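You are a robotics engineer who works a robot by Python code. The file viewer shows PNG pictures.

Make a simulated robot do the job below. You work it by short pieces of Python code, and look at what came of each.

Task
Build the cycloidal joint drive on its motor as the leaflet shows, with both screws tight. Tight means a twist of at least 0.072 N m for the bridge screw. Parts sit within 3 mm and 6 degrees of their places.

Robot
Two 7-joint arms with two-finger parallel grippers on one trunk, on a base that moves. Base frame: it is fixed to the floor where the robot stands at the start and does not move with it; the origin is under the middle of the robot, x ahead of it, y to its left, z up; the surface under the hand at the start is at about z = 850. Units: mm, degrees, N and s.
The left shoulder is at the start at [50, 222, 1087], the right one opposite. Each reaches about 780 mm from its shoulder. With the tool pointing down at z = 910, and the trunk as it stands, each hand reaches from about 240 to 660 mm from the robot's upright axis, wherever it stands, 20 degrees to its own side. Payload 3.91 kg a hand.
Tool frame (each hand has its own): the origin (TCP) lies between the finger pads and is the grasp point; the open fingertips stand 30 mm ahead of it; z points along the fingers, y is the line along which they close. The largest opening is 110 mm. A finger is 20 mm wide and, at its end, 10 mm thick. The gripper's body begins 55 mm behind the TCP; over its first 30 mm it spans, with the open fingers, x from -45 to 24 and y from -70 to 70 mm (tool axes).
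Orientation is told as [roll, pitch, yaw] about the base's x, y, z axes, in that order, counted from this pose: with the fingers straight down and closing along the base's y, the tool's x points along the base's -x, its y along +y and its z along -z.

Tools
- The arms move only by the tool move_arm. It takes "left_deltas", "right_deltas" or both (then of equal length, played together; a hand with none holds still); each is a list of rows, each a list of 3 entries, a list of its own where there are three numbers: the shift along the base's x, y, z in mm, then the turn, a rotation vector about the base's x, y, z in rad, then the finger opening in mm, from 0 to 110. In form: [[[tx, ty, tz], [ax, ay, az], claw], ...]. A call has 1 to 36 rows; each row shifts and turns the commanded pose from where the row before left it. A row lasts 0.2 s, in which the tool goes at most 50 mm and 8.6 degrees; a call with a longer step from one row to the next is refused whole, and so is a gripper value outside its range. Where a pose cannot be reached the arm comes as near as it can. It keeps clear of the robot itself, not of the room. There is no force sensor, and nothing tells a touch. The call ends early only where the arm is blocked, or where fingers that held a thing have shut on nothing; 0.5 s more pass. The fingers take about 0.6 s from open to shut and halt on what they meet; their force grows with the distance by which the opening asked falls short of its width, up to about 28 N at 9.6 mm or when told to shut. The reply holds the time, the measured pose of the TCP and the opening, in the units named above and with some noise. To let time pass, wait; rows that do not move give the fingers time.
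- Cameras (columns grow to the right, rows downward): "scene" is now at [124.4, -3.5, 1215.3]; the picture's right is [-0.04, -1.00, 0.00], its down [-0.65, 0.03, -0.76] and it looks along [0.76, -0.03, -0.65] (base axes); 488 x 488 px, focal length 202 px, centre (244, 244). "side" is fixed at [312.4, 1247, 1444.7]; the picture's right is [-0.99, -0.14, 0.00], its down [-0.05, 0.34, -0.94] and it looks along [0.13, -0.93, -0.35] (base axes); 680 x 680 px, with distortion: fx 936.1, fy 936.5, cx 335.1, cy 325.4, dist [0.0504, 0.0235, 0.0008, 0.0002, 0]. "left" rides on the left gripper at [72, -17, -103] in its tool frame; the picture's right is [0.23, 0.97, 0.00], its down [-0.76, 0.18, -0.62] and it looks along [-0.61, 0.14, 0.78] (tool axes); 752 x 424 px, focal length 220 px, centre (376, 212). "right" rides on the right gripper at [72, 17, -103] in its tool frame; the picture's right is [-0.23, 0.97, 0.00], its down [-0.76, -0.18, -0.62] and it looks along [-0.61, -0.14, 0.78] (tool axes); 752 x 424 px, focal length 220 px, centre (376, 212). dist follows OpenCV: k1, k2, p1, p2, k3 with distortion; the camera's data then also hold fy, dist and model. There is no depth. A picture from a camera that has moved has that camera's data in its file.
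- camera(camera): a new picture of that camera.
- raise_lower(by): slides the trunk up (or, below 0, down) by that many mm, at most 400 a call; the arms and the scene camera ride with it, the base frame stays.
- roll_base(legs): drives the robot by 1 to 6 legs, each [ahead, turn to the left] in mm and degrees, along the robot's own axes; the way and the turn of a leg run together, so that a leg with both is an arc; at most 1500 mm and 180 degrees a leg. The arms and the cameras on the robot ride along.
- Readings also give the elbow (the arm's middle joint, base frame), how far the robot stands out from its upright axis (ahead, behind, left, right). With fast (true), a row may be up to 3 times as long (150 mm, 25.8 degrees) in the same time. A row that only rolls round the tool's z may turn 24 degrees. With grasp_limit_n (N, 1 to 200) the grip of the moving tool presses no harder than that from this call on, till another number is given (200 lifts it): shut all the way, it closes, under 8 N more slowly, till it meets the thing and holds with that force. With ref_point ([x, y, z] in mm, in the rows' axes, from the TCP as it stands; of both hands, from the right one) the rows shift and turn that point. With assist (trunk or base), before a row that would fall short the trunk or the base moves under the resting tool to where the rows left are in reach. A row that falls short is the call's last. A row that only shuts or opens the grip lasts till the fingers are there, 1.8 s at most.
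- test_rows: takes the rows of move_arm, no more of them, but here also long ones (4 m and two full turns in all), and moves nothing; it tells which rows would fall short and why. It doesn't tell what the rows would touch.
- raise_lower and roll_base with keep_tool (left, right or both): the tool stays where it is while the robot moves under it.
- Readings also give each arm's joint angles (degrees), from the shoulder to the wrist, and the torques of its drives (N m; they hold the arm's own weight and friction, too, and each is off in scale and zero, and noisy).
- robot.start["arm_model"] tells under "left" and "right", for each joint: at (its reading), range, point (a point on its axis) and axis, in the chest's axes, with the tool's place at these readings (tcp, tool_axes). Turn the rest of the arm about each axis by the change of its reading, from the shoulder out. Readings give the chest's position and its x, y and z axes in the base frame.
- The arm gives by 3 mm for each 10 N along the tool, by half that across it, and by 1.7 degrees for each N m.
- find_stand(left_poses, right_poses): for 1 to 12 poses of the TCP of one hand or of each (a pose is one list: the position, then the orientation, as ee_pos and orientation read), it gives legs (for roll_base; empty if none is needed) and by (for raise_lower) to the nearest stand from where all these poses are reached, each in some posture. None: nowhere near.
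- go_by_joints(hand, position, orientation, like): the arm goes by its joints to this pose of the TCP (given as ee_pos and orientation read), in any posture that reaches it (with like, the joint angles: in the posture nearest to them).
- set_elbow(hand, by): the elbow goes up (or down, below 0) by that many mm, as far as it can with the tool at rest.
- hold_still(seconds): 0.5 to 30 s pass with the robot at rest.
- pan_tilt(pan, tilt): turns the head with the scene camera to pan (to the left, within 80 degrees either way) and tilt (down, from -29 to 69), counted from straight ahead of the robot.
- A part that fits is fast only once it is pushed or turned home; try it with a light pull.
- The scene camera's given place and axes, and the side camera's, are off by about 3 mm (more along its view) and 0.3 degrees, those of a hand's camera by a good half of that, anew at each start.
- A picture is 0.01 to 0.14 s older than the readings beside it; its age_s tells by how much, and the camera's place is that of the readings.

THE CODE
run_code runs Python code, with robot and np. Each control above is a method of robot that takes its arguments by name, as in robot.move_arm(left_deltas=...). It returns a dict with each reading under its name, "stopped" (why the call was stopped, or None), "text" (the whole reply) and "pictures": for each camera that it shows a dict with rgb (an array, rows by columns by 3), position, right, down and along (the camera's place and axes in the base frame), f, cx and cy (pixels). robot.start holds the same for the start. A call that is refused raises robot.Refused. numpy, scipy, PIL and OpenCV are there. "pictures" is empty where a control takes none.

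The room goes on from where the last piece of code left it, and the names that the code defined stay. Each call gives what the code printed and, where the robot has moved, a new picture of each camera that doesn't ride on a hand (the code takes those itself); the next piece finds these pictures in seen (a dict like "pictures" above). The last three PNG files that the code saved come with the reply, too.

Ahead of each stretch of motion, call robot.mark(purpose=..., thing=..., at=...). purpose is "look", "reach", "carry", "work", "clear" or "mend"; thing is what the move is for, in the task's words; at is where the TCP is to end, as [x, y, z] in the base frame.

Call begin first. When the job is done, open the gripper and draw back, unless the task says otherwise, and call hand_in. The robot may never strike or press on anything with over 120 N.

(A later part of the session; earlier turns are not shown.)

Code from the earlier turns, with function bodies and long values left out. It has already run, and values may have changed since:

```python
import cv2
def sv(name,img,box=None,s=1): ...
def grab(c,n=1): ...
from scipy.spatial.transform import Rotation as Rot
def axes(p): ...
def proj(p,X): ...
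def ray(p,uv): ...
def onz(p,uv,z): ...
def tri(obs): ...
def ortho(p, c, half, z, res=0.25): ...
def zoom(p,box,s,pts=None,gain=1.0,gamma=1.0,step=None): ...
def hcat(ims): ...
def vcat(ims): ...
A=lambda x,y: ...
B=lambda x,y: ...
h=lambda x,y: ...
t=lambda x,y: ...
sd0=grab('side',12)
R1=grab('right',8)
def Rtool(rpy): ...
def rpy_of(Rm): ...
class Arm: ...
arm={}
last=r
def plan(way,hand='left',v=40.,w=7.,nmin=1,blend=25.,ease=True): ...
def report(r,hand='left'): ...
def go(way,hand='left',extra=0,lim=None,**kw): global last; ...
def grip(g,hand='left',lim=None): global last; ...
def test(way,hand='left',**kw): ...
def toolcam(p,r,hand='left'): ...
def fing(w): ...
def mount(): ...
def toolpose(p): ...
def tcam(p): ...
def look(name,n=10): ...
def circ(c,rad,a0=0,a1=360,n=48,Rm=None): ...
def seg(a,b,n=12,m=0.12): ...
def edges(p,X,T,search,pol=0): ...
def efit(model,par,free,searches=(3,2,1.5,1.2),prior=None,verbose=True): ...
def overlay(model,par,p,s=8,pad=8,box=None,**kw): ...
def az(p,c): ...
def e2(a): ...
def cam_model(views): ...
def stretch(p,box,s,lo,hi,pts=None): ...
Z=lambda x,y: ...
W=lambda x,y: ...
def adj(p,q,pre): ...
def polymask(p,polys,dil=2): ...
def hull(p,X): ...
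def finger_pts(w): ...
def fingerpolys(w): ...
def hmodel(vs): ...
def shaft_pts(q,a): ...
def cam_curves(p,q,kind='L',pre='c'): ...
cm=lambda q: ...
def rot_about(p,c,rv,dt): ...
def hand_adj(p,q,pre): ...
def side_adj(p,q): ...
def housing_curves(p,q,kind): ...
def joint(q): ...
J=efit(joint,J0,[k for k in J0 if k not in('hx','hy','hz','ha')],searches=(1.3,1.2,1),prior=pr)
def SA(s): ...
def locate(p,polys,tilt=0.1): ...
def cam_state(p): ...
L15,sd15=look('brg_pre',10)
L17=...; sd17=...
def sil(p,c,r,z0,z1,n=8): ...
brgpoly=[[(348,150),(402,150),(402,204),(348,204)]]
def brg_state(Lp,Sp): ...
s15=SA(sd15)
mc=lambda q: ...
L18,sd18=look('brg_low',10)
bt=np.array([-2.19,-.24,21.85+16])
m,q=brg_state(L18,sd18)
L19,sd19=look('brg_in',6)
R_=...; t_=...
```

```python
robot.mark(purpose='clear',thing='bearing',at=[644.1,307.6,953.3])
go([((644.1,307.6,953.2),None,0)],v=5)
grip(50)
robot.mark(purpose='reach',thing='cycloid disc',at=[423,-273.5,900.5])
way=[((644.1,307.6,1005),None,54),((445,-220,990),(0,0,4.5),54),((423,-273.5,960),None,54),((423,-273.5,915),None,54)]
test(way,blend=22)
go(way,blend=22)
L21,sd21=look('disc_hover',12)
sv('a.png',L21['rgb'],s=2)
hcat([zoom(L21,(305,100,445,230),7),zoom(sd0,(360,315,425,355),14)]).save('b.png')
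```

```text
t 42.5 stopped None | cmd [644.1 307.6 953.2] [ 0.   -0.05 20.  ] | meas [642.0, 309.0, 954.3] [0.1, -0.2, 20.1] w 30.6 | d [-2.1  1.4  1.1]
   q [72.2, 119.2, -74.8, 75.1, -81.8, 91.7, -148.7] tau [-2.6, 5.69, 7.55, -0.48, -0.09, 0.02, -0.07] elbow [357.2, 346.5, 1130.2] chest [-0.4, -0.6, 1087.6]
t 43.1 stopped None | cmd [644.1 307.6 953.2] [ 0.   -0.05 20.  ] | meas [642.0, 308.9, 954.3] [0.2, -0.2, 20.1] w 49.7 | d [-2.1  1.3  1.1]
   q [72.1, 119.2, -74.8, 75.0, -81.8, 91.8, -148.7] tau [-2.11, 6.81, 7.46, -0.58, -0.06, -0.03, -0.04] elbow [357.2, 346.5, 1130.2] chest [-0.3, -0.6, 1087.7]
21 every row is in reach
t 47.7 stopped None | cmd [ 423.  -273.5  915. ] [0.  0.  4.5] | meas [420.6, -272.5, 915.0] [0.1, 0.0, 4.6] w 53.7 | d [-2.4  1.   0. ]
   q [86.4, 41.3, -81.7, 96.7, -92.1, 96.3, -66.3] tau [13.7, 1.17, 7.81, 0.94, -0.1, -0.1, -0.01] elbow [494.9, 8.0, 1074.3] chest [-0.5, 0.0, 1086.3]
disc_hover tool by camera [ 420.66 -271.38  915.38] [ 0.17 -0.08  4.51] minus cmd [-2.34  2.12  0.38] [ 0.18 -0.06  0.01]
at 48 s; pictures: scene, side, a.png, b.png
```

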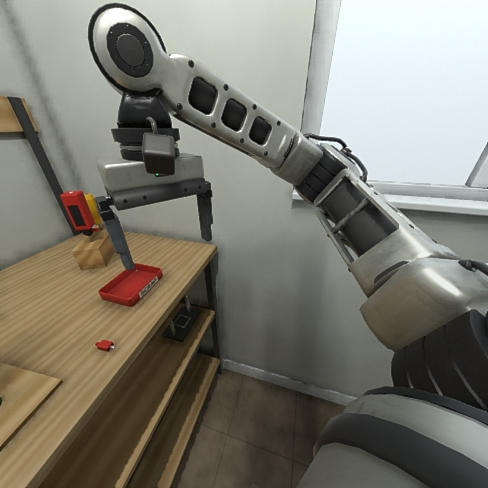

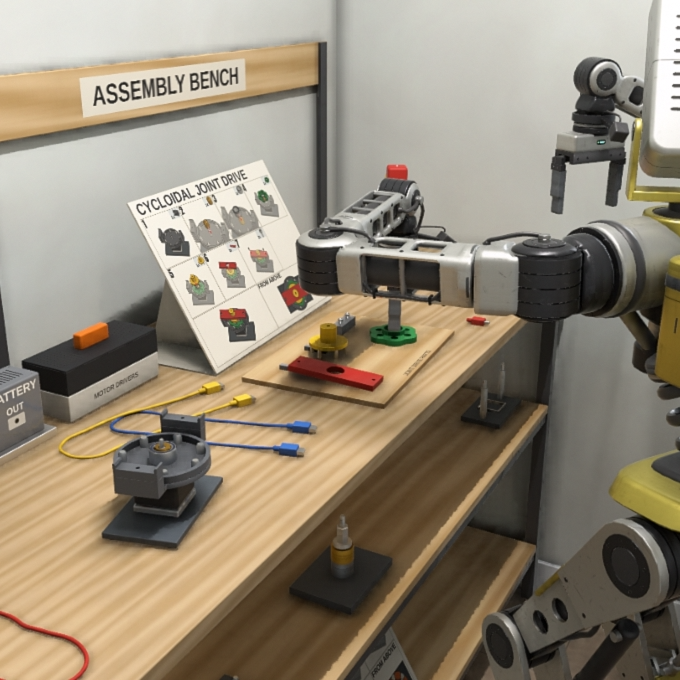

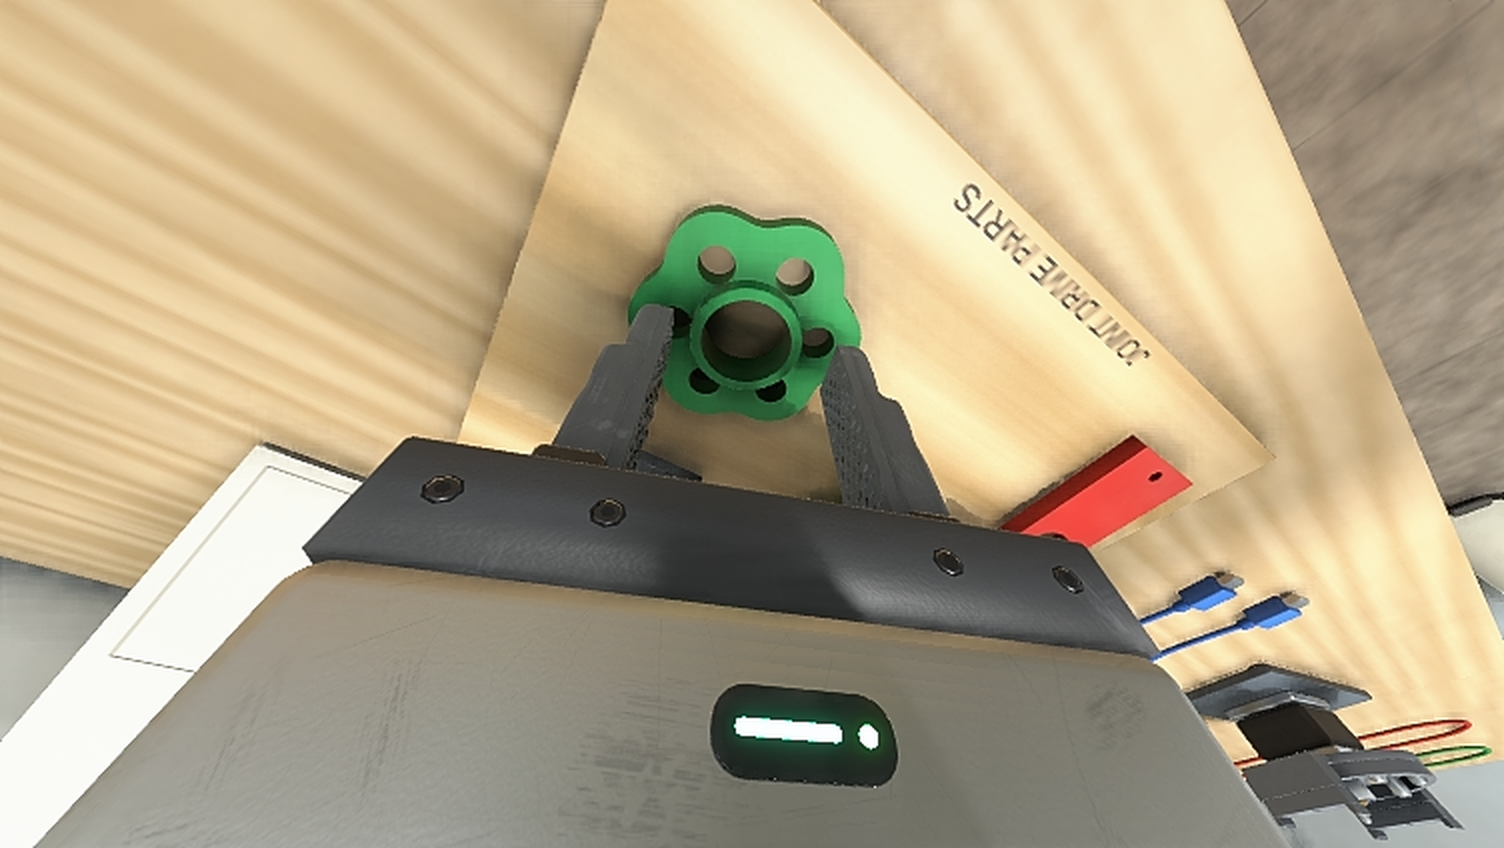

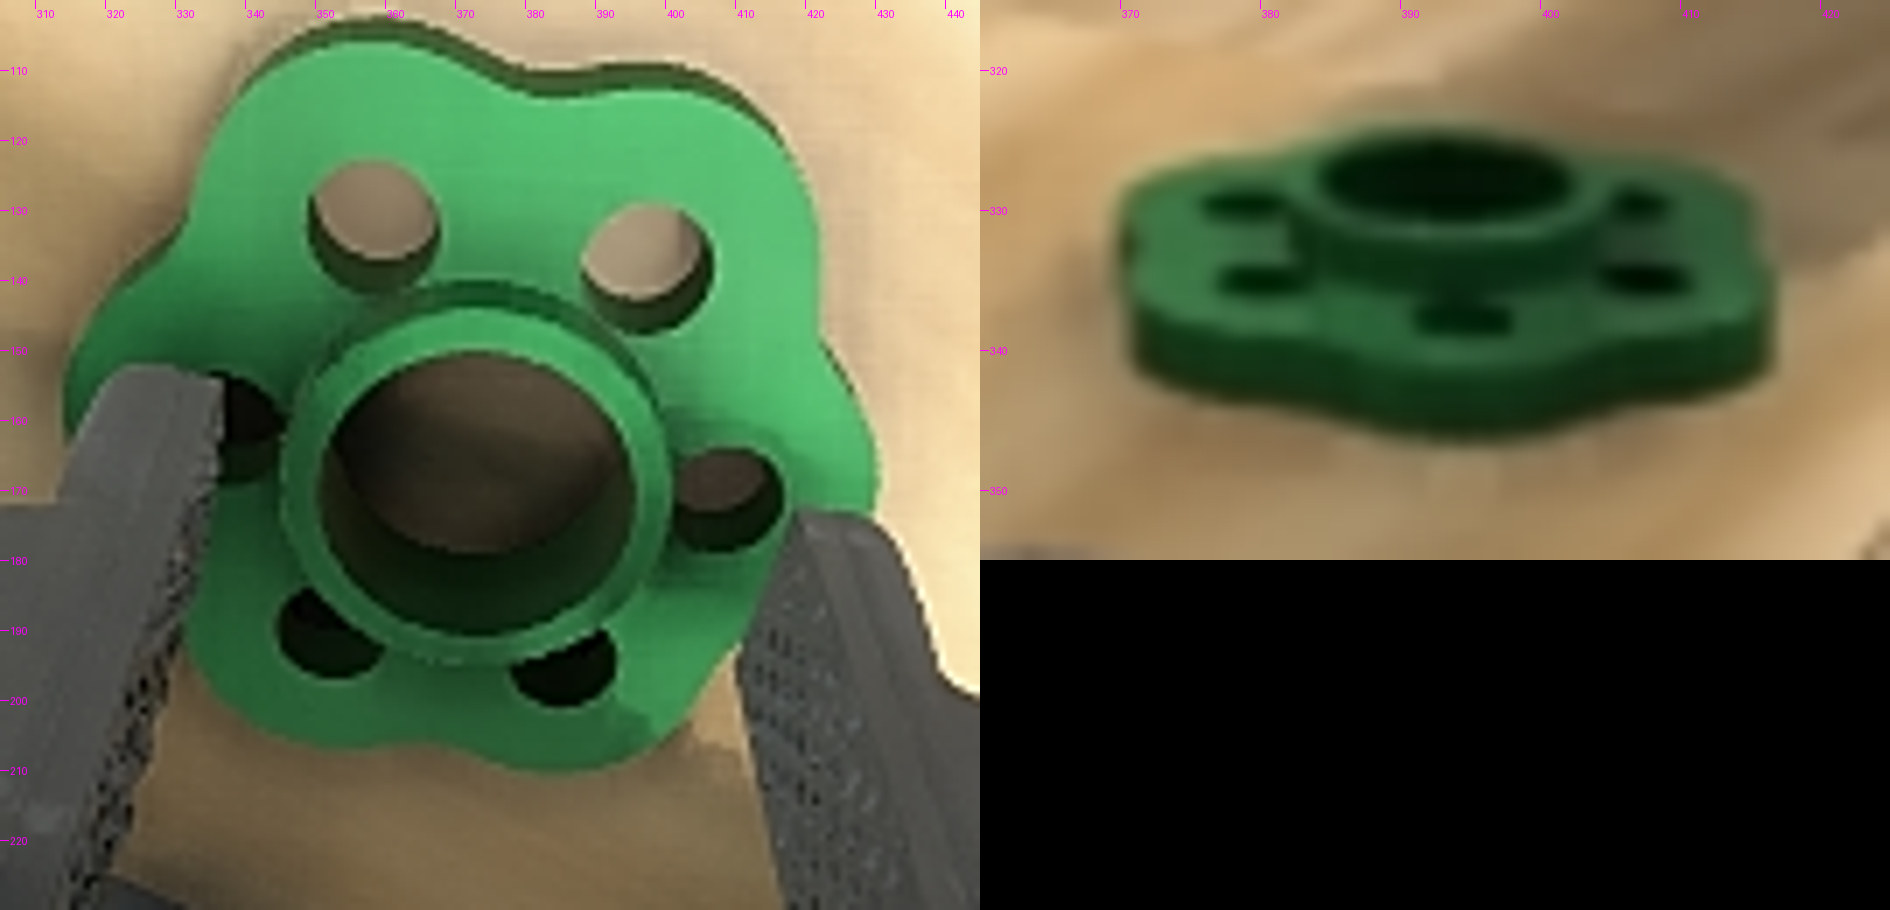

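```python
def nominal(p,vz=1.2): return hand_adj(p,dict(vx=0,vy=0,vz=vz,va=-0.08,vb=-0.03,vc=-0.2,ma=J['ma'],mb=J['mb']),'v')
def cyclo(c,a,Rp,e,rr,n=120,Rm=np.eye(3)):
    t=np.linspace(0,2*np.pi,n,endpoint=False)
    z=Rp*np.exp(1j*t)-e*np.exp(7j*t);d=1j*(Rp*np.exp(1j*t)-7*e*np.exp(7j*t));d/=abs(d)
    z=(z+1j*d*rr)*np.exp(1j*np.radians(a));d=d*np.exp(1j*np.radians(a))
    return np.c_[z.real,z.imag,0*t]@Rm.T+c,np.c_[d.real,d.imag,0*t]@Rm.T
def facing(p,X,T):
    N=np.c_[T[:,1],-T[:,0]];v=(p['position']-X)[:,:2];k=(N*v).sum(1)/np.linalg.norm(v,axis=1)
    return k
def tiltR(q): return Rot.from_rotvec(np.radians([q.get('rx',0),q.get('ry',0),0])).as_matrix()
def disc_curves(p,q,A_):
    Rm=tiltR(q);ez=Rm[:,2]
    c=np.array([q['x'],q['y'],q['z']]);top=c+ez*q['hh'];o=[]   # c: centre of the plate's top face
    o.append((p,*cyclo(c,q['a'],q['Rp'],q['e'],q['rr'],Rm=Rm)))
    X,T=cyclo(c-ez*q['t'],q['a'],q['Rp'],q['e'],q['rr'],Rm=Rm)
    k=np.abs((np.arange(120)*3+round(q['a0'])-A_+180)%360-180)<45;o.append((p,X[k],T[k]))
    for k in range(6):
        b=q['a']+30+60*k+q['dh'];b0=q['a0']+30+60*k;far=abs((b0-A_+180)%360-180)>110
        o.append((p,*circ(c+Rm@e2(b)*q['rc'],q['rh'],*((b0-90,b0+90,14) if far else (0,360,24)),Rm=Rm)))
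    o.append((p,*circ(top,q['rb'],Rm=Rm)));o.append((p,*circ(top,q['rhub'],A_-80,A_+80,24,Rm=Rm)));o.append((p,*circ(c,q['rhub'],A_-50,A_+50,16,Rm=Rm)))
    return o
L21n,t21,R21=nominal(L21);L21f=polymask(L21n,fingerpolys(53.7),1)
Z=lambda x,y:(305+x/7,100+y/7)
print(tri([(L21n,Z(478,487)),(sd0,(393.2,327.7))]))
for uv in[(374,227),(648,267),(728,499)]:print(onz(L21n,Z(*uv),868))
c=onz(L21n,Z(478,500),876)
D0=dict(x=c[0],y=c[1],z=868,a=9.5,a0=9.5,Rp=46.2,e=3,rr=5.3,t=9,hh=7.5,rc=28,rh=6.3,rb=16.3,rhub=20,dh=0,rx=0,ry=0,sx=0,sy=0,sz=0)
dm=lambda q:disc_curves(L21f,q,198)
D=efit(dm,D0,['x','y','a','e','rr','t','hh','rc','rh','rb','rhub','dh'],searches=(3,2,1.5,1.2))
dm2=lambda q:disc_curves(L21f,q,198)+disc_curves(adj(sd0,q,'s'),q,94)
D2=efit(dm2,D,['x','y','z','a','e','rr','t','hh','rc','rh','rb','rhub','dh','sx','sz','rx','ry'],searches=(1.5,1.2,1))
hcat([overlay(dm2,D2,L21,7),overlay(dm2,D2,sd0,14)]).save('a.png')
print(t21,R21.T@(np.array([D2['x'],D2['y'],D2['z']])-t21),R21.T@(np.array([D['x'],D['y'],D['z']])-t21))
```

```text
(array([ 421.32, -273.06,  876.6 ]), [array([ 0.4, -1.1]), array([-0.4, -0.2])])
[ 402.66 -289.78  868.  ]
[ 398.35 -262.81  868.  ]
[ 419.81 -245.21  868.  ]
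n 311 rms 0.24 x=424.25(0.03) y=-272.63(0.02) a=8.72(0.09) e=3.02(0.03) rr=5.06(0.03) t=9.82(0.22) hh=8.22(0.10) rc=27.43(0.04) rh=6.56(0.03) rb=16.53(0.03) rhub=20.56(0.05) dh=-0.04(0.12)
n 605 rms 0.25 x=423.08(0.20) y=-272.95(0.06) z=870.30(0.41) a=8.76(0.09) e=2.96(0.03) rr=5.68(0.10) t=9.78(0.11) hh=8.41(0.09) rc=26.96(0.08) rh=6.44(0.03) rb=16.23(0.06) rhub=20.23(0.07) dh=-0.02(0.12) sx=2.68(0.20) sz=2.74(0.44) rx=0.22(0.11) ry=-0.14(0.09)
[ 420.66 -271.38  916.58] [-2.21 -1.82 46.28] [-3.41 -1.59 48.58]
at 48 s; pictures: a.png
```

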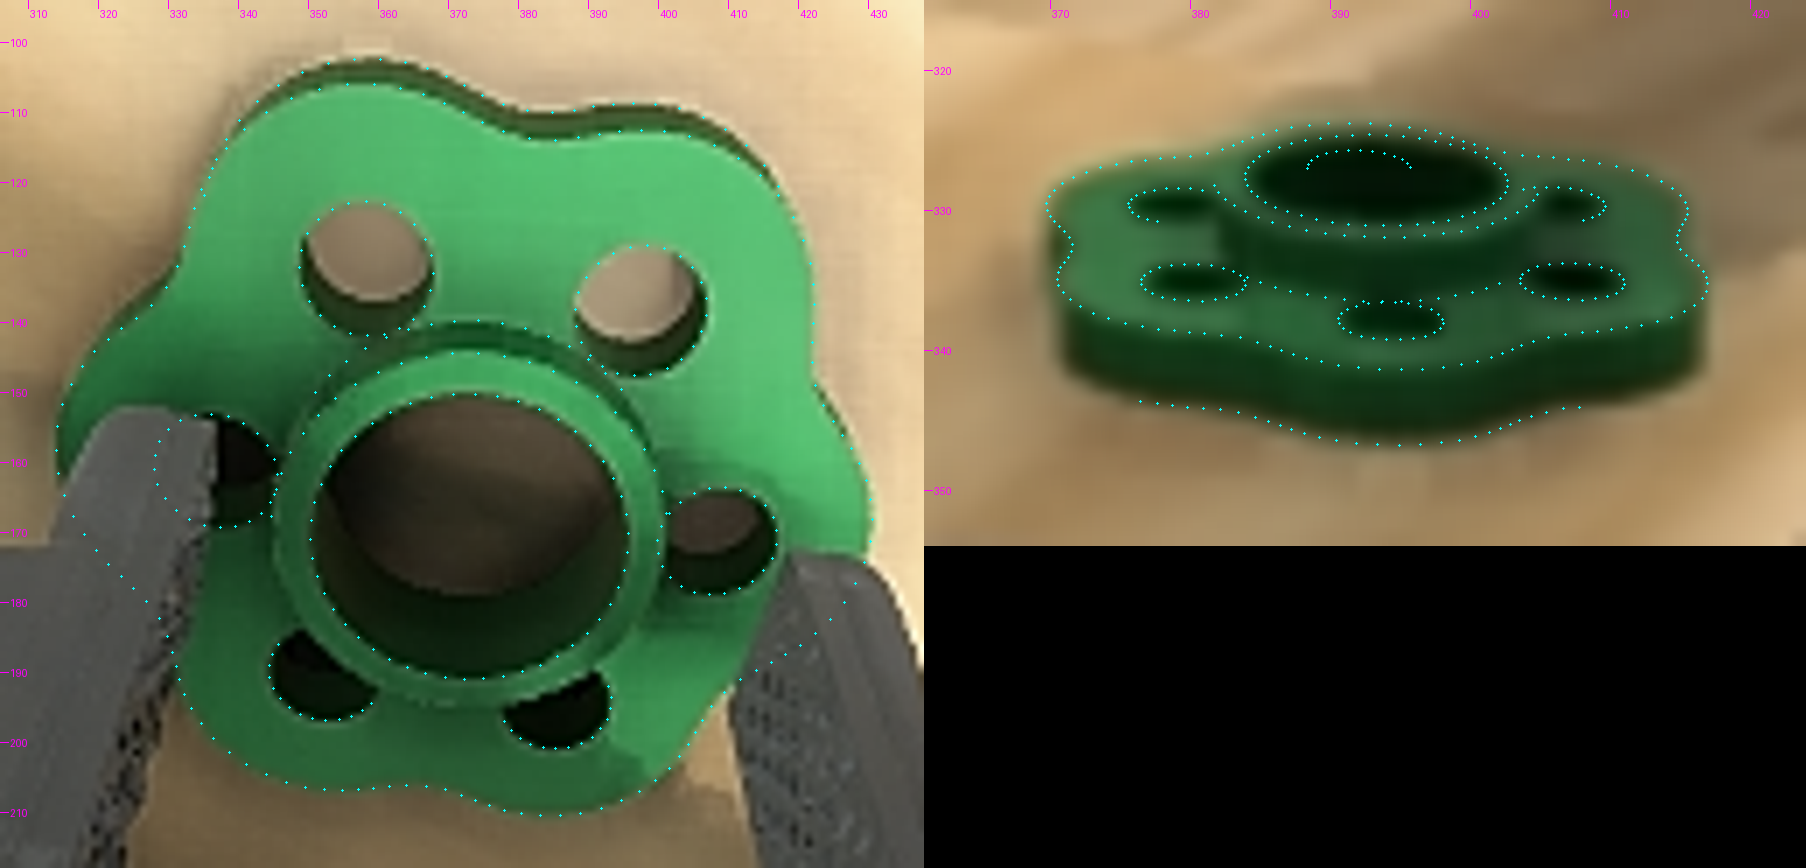

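```python
go([((424.4,-274.9,901),None,48)],v=8)
grip(0)
L22,sd22=look('disc_grip',8)
L22n,t22,R22=nominal(L22);L22f=polymask(L22n,fingerpolys(last['left_gripper_width']),1)
q=efit(lambda q:disc_curves(L22f,q,198),D2,['x','y','z','a','rx','ry'],searches=(3,2,1.5,1.2))
print(R22.T@(np.array([q['x'],q['y'],q['z']])-t22))
if last['left_gripper_width']>35:
    robot.mark(purpose='carry',thing='cycloid disc',at=[645,308,957])
    way=[((424.4,-274.9,975),None,0),((615,235,1015),(0,0,20.3),0),((645,307.9,1005),None,0),((645,307.9,978.5),None,0)]
    go(way,blend=22)
    L23,sd23=look('disc_over',14)
    hcat([zoom(L22,(295,95,455,235),6),zoom(L23,(295,75,455,235),6)]).save('a.png')
    zoom(sd23,(105,400,220,490),12,gamma=.8).save('b.png')
```

```text
t 48.9 stopped None | cmd [ 424.4 -274.9  901. ] [0.  0.  4.5] | meas [424.3, -273.1, 901.4] [0.1, 0.0, 4.6] w 47.6 | d [-0.1  1.8  0.4]
   q [85.1, 41.4, -82.3, 96.2, -93.3, 94.9, -67.0] tau [13.61, -0.2, 7.81, 0.08, -0.13, -0.06, 0.0] elbow [496.4, 3.8, 1068.4] chest [-0.5, 0.1, 1086.3]
t 50.2 stopped None | cmd [ 424.4 -274.9  901. ] [0.  0.  4.5] | meas [424.2, -273.4, 901.2] [0.1, 0.0, 4.6] w 39.0 | d [-0.2  1.5  0.2]
   q [85.0, 41.4, -82.3, 96.1, -93.4, 94.8, -67.0] tau [14.33, 0.2, 7.69, 0.69, -0.07, -0.06, -0.08] elbow [498.1, 6.8, 1070.1] chest [-0.5, 0.1, 1086.3]
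disc_grip tool by camera [ 423.68 -272.32  901.71] [ 0.02 -0.14  4.52] minus cmd [-0.72  2.58  0.71] [ 0.03 -0.13  0.02]
n 272 rms 0.23 x=423.35(0.03) y=-272.64(0.02) z=869.84(0.08) a=8.75(0.06) rx=0.05(0.13) ry=-0.40(0.09)
[ 0.44 -0.26 33.07]
t 54.8 stopped None | cmd [645.  307.9 978.5] [ 0.   0.  20.3] | meas [643.5, 310.2, 978.8] [0.2, 0.0, 20.2] w 39.0 | d [-1.5  2.3  0.3]
   q [66.2, 119.6, -68.6, 73.3, -79.2, 93.8, -149.5] tau [-1.26, 8.18, 7.26, -1.09, -0.04, -0.11, -0.03] elbow [357.2, 341.4, 1146.2] chest [-0.5, 0.7, 1087.9]
disc_over tool by camera [643.71 310.67 979.12] [ 0.24 -0.01 20.23] minus cmd [-1.29  2.77  0.62] [ 0.23  0.08 -0.07]
at 55 s; pictures: scene, side, a.png, b.png
```

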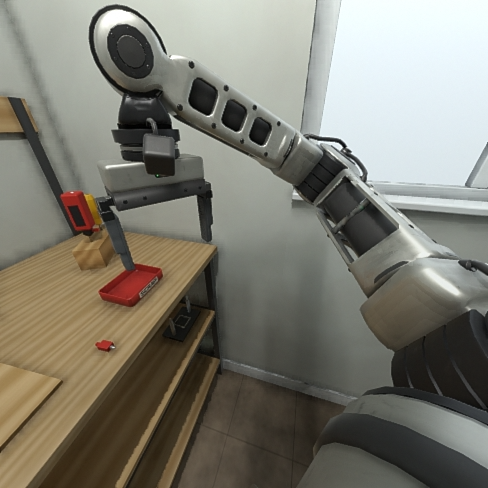

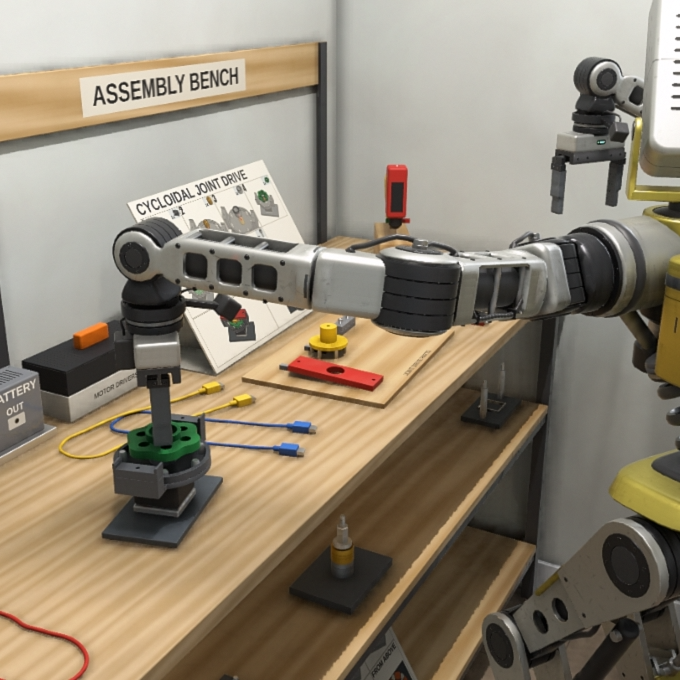

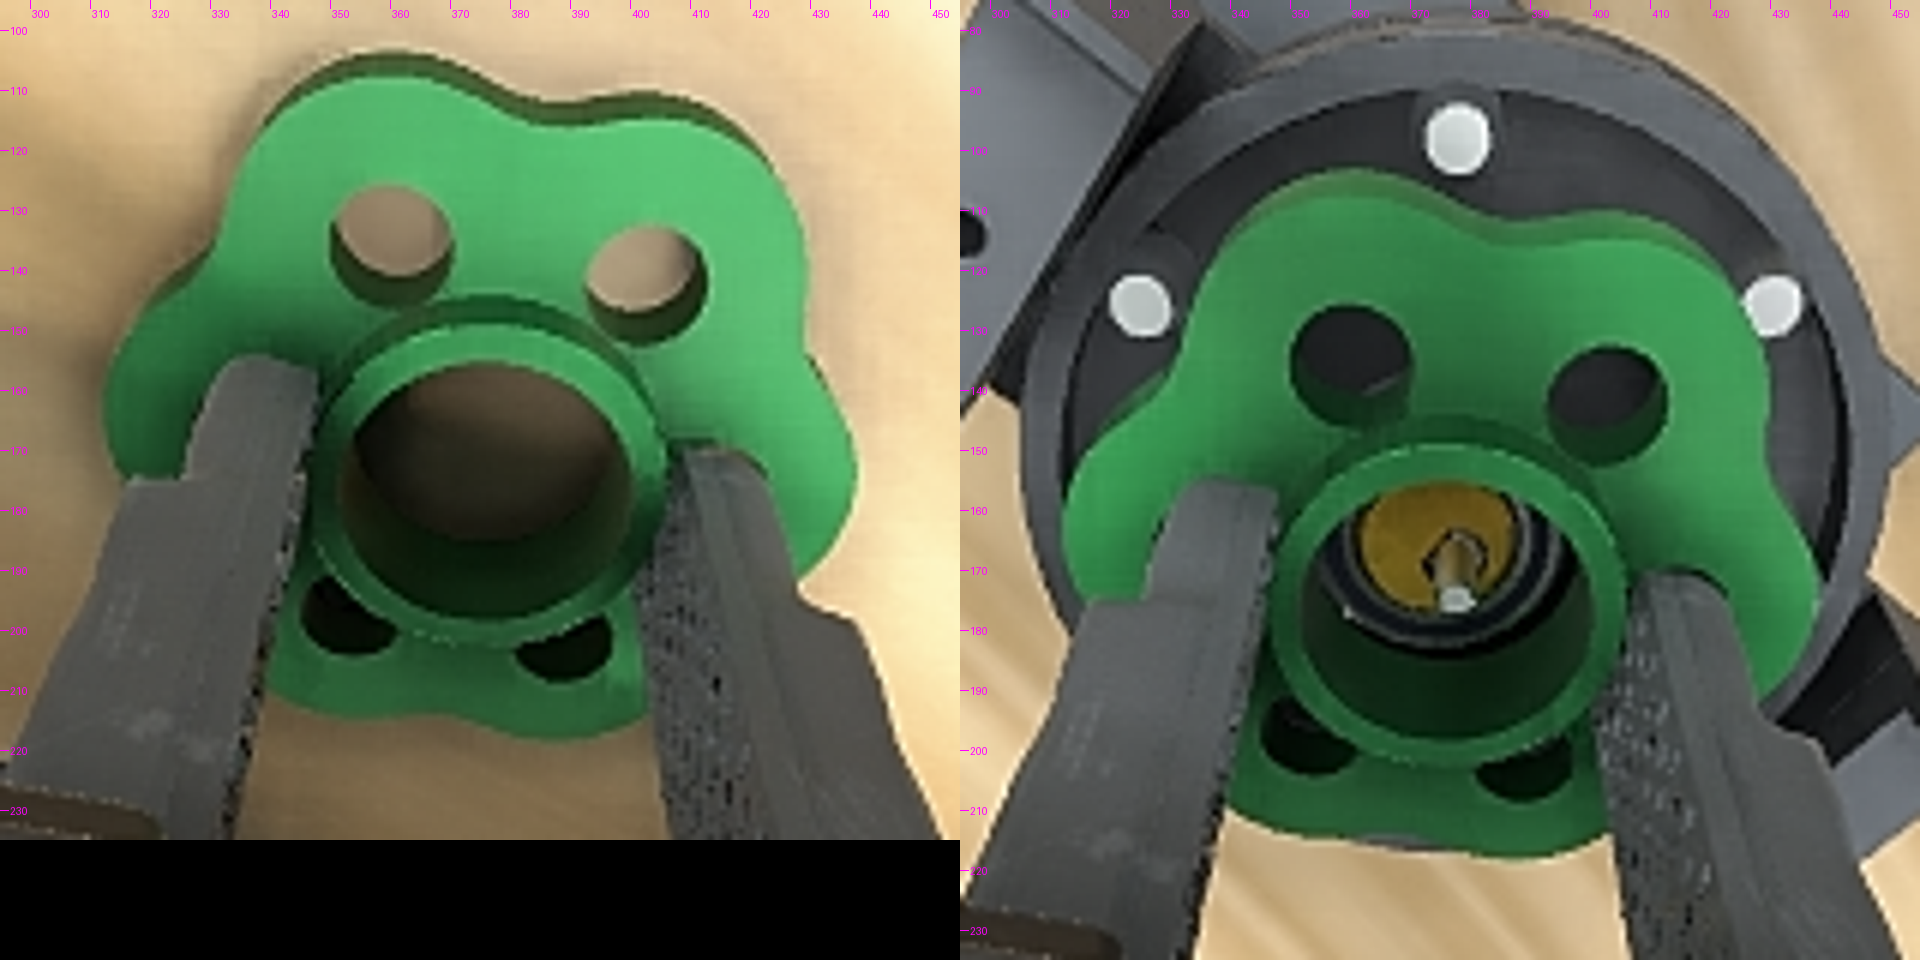

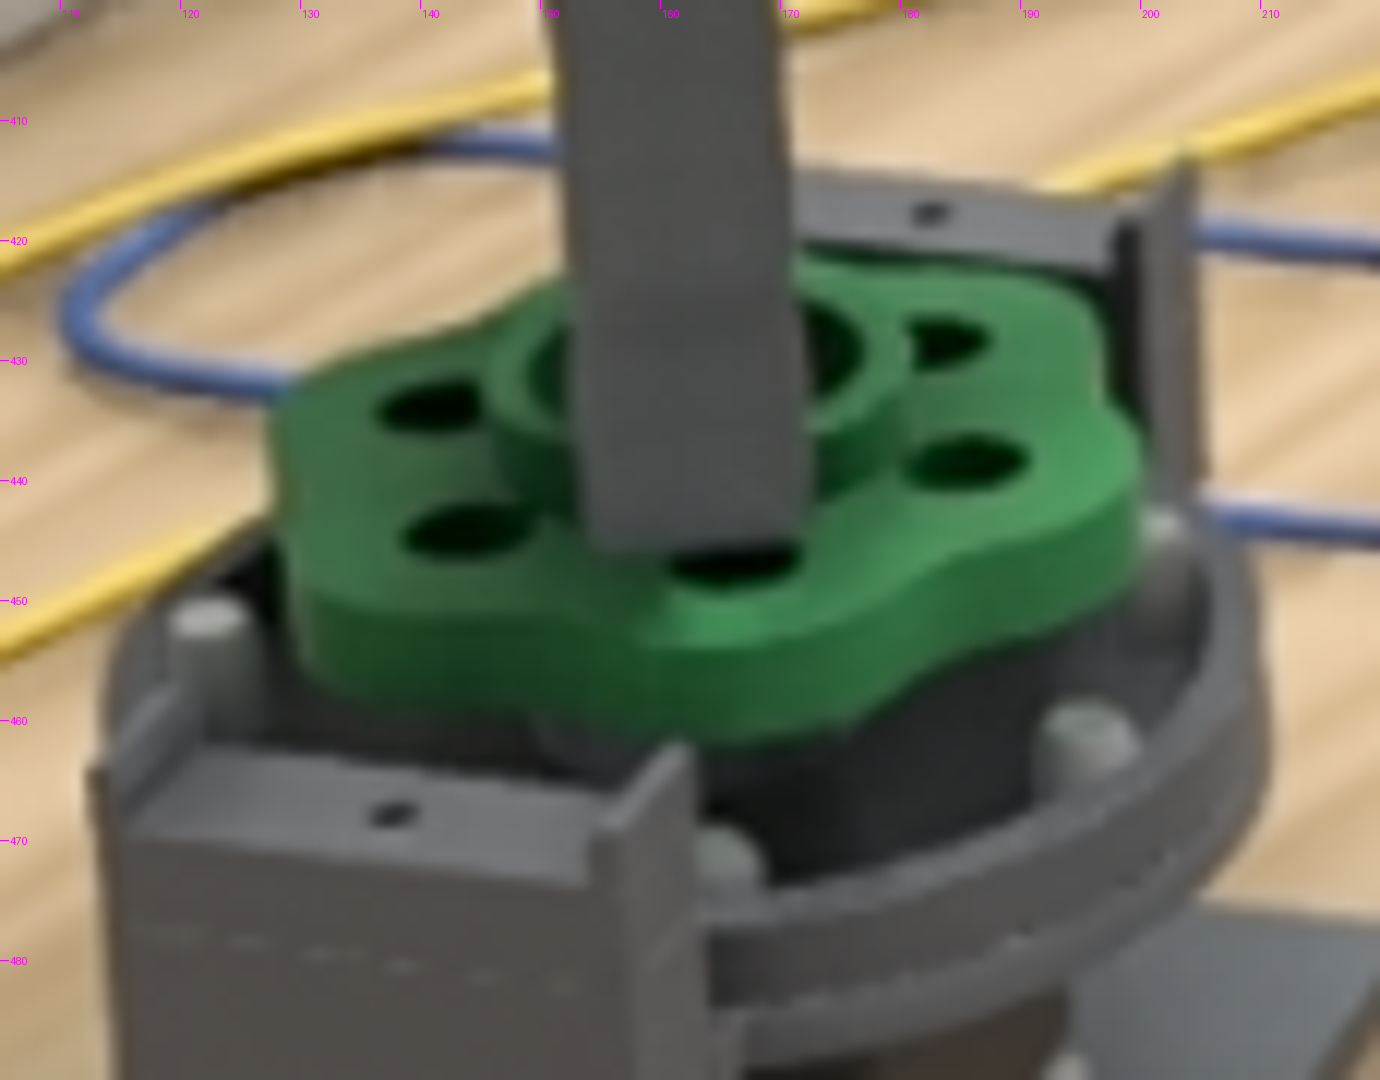

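```python
def colormask(p,kind,dil=2):
    im=p['rgb'].astype(int);R_,G_,B_=im[...,0],im[...,1],im[...,2]
    m={'g':(G_>R_+12)&(G_>B_+8),'r':(R_>1.7*G_+8),'y':(B_<0.42*G_)&(R_>G_)}[kind]
    return cv2.dilate(m.astype(np.uint8),np.ones((2*dil+1,2*dil+1),np.uint8))>0
def side_fingers(s,t_,R_,w): return [hull(s,(X+[-1,0,1])@R_.T+t_) for X in finger_pts(w)]
def disc_state(Lp,Sp,full=False):
    global D2,dt_
    n_,tn,Rn=nominal(Lp);c=tn+Rn@dt_
    a_=rpy_of(Rn)[2]+4.4
    polys=[proj(n_,cyclo(c-[0,0,z],a_,46.2,3,5.4)[0]) for z in(0,10)]
    o,t_,R_=locate(Lp,fingerpolys(39)+polys)
    pf=polymask(o,fingerpolys(39),1);s=SA(Sp);s=polymask(s,side_fingers(s,t_,R_,39),1)
    c=t_+R_@dt_
    m=lambda q:disc_curves(pf,q,213)+disc_curves(s,q,110)
    q=efit(m,dict(D2,x=c[0],y=c[1],z=c[2],a=a_,a0=24.5,rx=0,ry=0),['x','y','z','a','rx','ry']+(['e','rr','t','hh','rc','rh','rb','rhub'] if full else []),searches=(2,1.5,1.2,1))
    if full: D2=q;dt_=R_.T@(np.array([q['x'],q['y'],q['z']])-t_)
    print('in tool',R_.T@(np.array([q['x'],q['y'],q['z']])-t_),'bottom',np.array([q['x'],q['y'],q['z']])-q['t']*tiltR(q)[:,2])
    return m,q
dt_=np.array([.44,-.26,33.07])
m,q=disc_state(L23,sd23,True)
hcat([overlay(m,q,L23,7),overlay(m,q,sd23,10)]).save('a.png')
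```

```text
n 160 rms 0.19 vx=-0.39(0.08) vy=-0.98(0.07) vz=1.01(0.07) va=-0.12(0.08) vb=-0.01(0.08) vc=-0.16(0.04)
tool in housing frame [643.31 309.69 980.13] [ 0.13  0.02 20.08] minus cmd [-1.69  1.79  1.63]
n 506 rms 0.22 x=643.26(0.03) y=309.57(0.02) z=946.51(0.04) a=24.47(0.05) rx=0.22(0.07) ry=0.35(0.06) e=3.00(0.03) rr=5.41(0.03) t=10.18(0.09) hh=8.05(0.07) rc=27.14(0.04) rh=6.43(0.03) rb=16.33(0.03) rhub=20.43(0.05)
in tool [ 0.08 -0.16 33.62] bottom [643.2  309.61 936.33]
at 55 s; pictures: a.png
```

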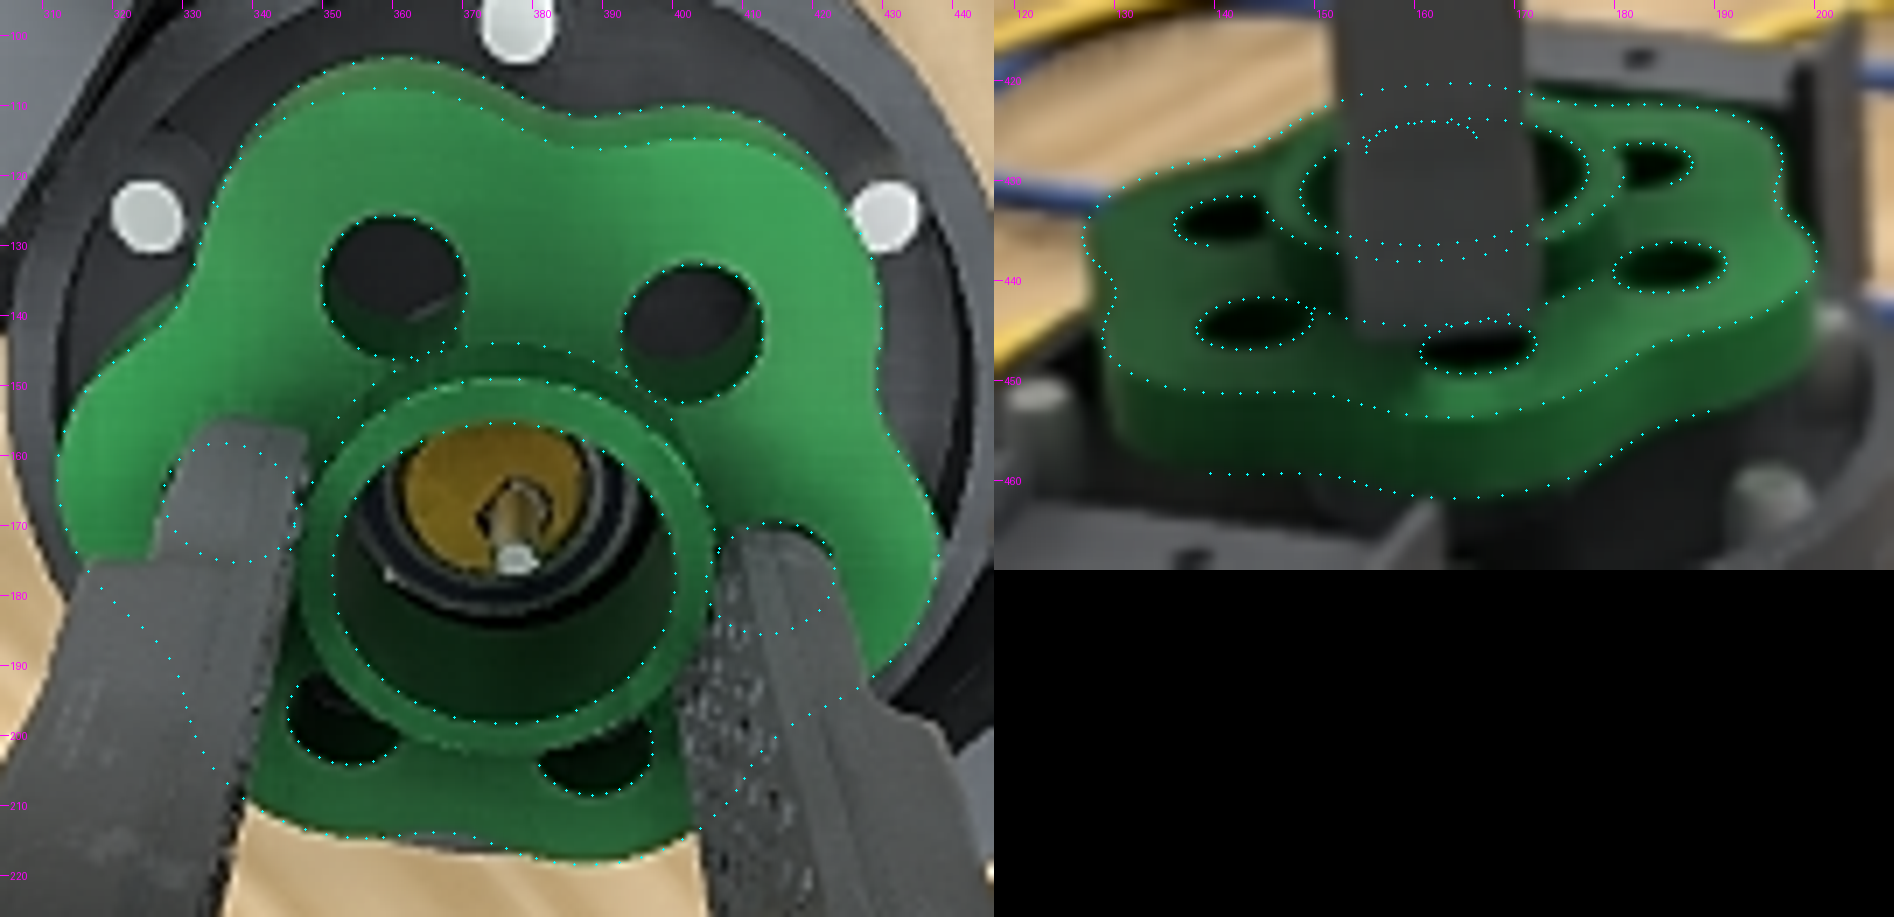

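```python
robot.mark(purpose='work',thing='cycloid disc',at=[646.5,307.7,958])
go([((646.55,307.7,977),(-0.2,-0.2,20.35),0)],v=4)
L24,sd24=look('disc_low',10)
m,q=disc_state(L24,sd24)
b=np.array([q['x'],q['y'],q['z']])-q['t']*tiltR(q)[:,2];err=np.array([644.93,309.25])-b[:2];print(err)
if np.linalg.norm(err)<0.9:
    p_=arm['left'].p+[err[0],err[1],0]
    go([(p_-[0,0,.7],None,0),(p_-[0,0,9],None,0)],v=3,blend=.4)
    L25,sd25=look('disc_in',8)
    m,q=disc_state(L25,sd25)
    hcat([overlay(m,q,L25,7),overlay(m,q,sd25,10)]).save('a.png')
```

```text
t 55.4 stopped None | cmd [646.55 307.7  977.  ] [-0.2  -0.2  20.35] | meas [644.4, 308.4, 976.7] [-0.1, -0.3, 20.2] w 39.0 | d [-2.15  0.7  -0.3 ]
   q [66.4, 119.7, -69.0, 73.6, -79.3, 93.0, -149.2] tau [-1.74, 8.72, 7.07, -0.65, -0.04, -0.08, -0.11] elbow [358.2, 344.6, 1148.5] chest [-0.5, 0.7, 1087.9]
disc_low tool by camera [645.03 310.63 977.42] [-0.01 -0.39 20.19] minus cmd [-1.52  2.93  0.42] [ 0.24 -0.11 -0.16]
n 170 rms 0.18 vx=-0.44(0.08) vy=-1.87(0.05) vz=0.93(0.06) va=-0.05(0.06) vb=-0.03(0.08) vc=-0.06(0.03)
tool in housing frame [644.6  308.76 978.35] [-0.06 -0.4  20.13] minus cmd [-1.95  1.06  1.35]
n 508 rms 0.24 x=644.81(0.02) y=308.61(0.02) z=944.72(0.03) a=24.51(0.06) rx=0.06(0.07) ry=-0.17(0.06)
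in tool [ 0.09 -0.18 33.63] bottom [644.84 308.62 934.54]
[0.09 0.63]
t 56.9 stopped None | cmd [646.64 308.33 968.  ] [-0.2  -0.2  20.35] | meas [645.5, 309.9, 968.8] [-0.1, -0.3, 20.2] w 39.0 | d [-1.14  1.57  0.8 ]
   q [66.9, 119.7, -70.9, 73.9, -79.0, 91.5, -149.4] tau [-1.47, 7.77, 6.99, -0.78, -0.04, -0.17, -0.08] elbow [356.5, 343.1, 1144.8] chest [-0.5, 0.7, 1087.9]
disc_in tool by camera [643.49 310.61 968.09] [-0.05 -0.37 20.24] minus cmd [-3.15  2.28  0.09] [ 0.2  -0.11 -0.1 ]
n 195 rms 0.21 vx=1.27(0.06) vy=-0.71(0.05) vz=1.37(0.05) va=-0.01(0.06) vb=-0.10(0.07) vc=-0.13(0.04)
tool in housing frame [644.76 309.9  969.46] [-0.09 -0.46 20.12] minus cmd [-1.88  1.57  1.46]
n 506 rms 0.23 x=645.02(0.02) y=309.75(0.02) z=935.84(0.03) a=24.50(0.05) rx=-0.02(0.08) ry=-0.19(0.06)
in tool [ 0.07 -0.18 33.61] bottom [645.06 309.75 925.67]
at 57 s; pictures: scene, side, a.png
```

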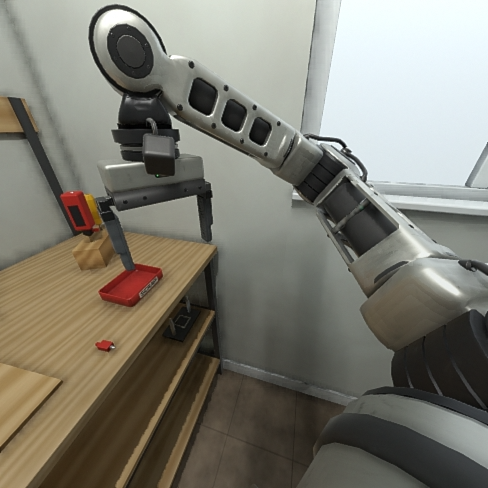

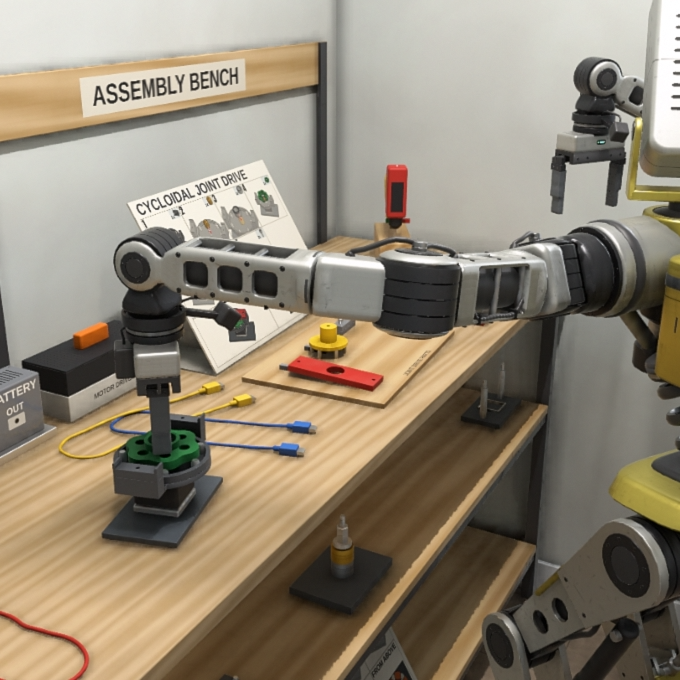

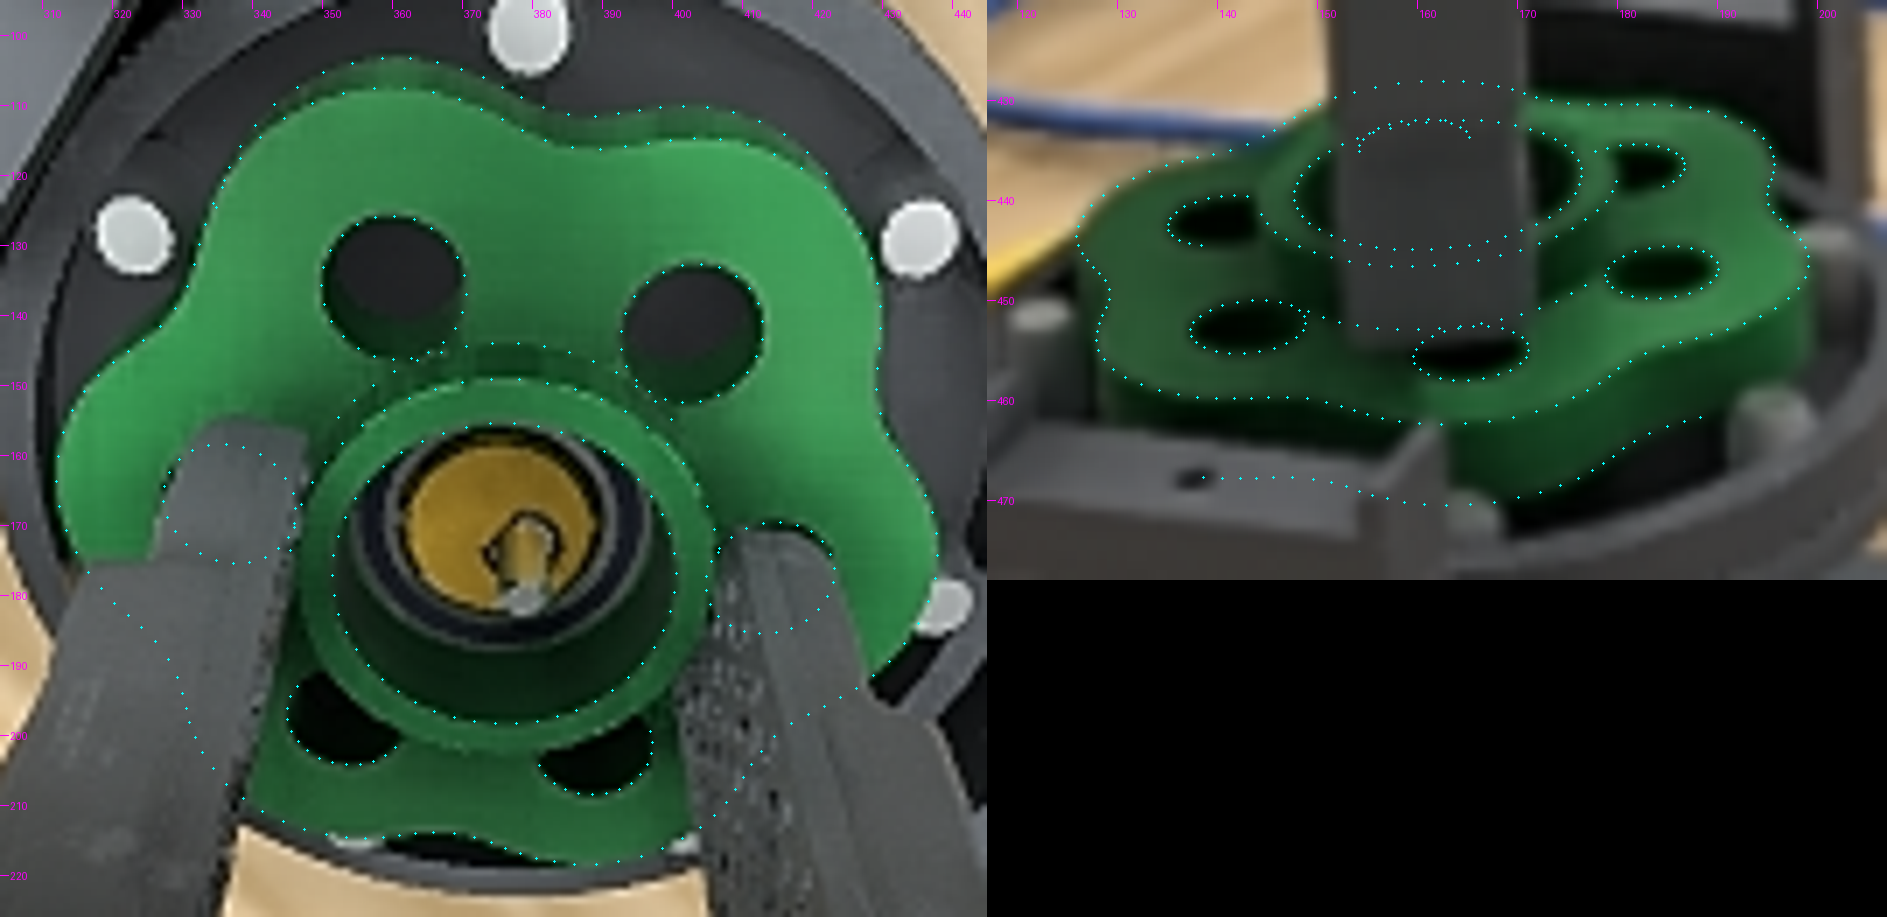

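```python
go([((646.55,307.9,966),None,0),((646.55,307.9,956),None,0)],v=4,blend=1)
L26,sd26=look('disc_home',8)
m,qd=disc_state(L26,sd26)
hcat([overlay(m,qd,L26,7),overlay(m,qd,sd26,10)]).save('a.png')
yc=np.array([522.2,-185.5,0])
def ypins(a,z): return np.array([yc+27.1*e2(a+60*k)+[0,0,z] for k in range(6)])
print([np.degrees(np.arctan2(*(onz(sd0,uv,859)-yc)[[1,0]])) for uv in[(319.3,359.3),(336.4,359.5)]],[onz(sd0,uv,859)-yc for uv in[(319.3,359.3),(336.4,359.5)]])
pts=np.concatenate([ypins(8,z) for z in(859,863,867,871)])
hcat([zoom(sd0,(300,318,355,366),12,proj(sd0,pts)),zoom(L15,(200,160,315,235),6,proj(L15,pts)),zoom(R1,(685,50,752,120),8,proj(R1,pts))]).save('b.png')
```

```text
t 58.3 stopped None | cmd [646.55 307.9  956.  ] [-0.2  -0.2  20.35] | meas [644.5, 309.1, 958.3] [-0.1, -0.6, 20.3] w 39.0 | d [-2.05  1.2   2.3 ]
   q [67.3, 119.8, -72.9, 74.7, -78.8, 89.7, -149.1] tau [-2.31, 6.14, 5.57, -0.92, -0.01, -0.12, -0.09] elbow [356.1, 343.7, 1144.7] chest [-0.8, 0.5, 1088.0]
disc_home tool by camera [643.26 310.26 958.39] [-0.01 -0.52 20.33] minus cmd [-3.29  2.36  2.39] [ 0.29 -0.24 -0.02]
n 225 rms 0.21 vx=1.00(0.04) vy=-1.07(0.04) vz=1.31(0.05) va=-0.01(0.06) vb=-0.04(0.05) vc=-0.25(0.03)
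tool in housing frame [644.26 309.19 959.7 ] [-0.03 -0.55 20.08] minus cmd [-2.29  1.29  3.7 ]
n 469 rms 0.24 x=644.55(0.02) y=309.08(0.02) z=926.04(0.03) a=24.41(0.06) rx=0.09(0.08) ry=-0.08(0.07)
in tool [ 0.09 -0.18 33.66] bottom [644.56 309.1  915.87]
[np.float64(72.06457386009677), np.float64(123.07911565472905)] [array([  9.9 ,  30.58, 859.  ]), array([-17.97,  27.59, 859.  ])]
at 58 s; pictures: scene, side, a.png, b.png
```

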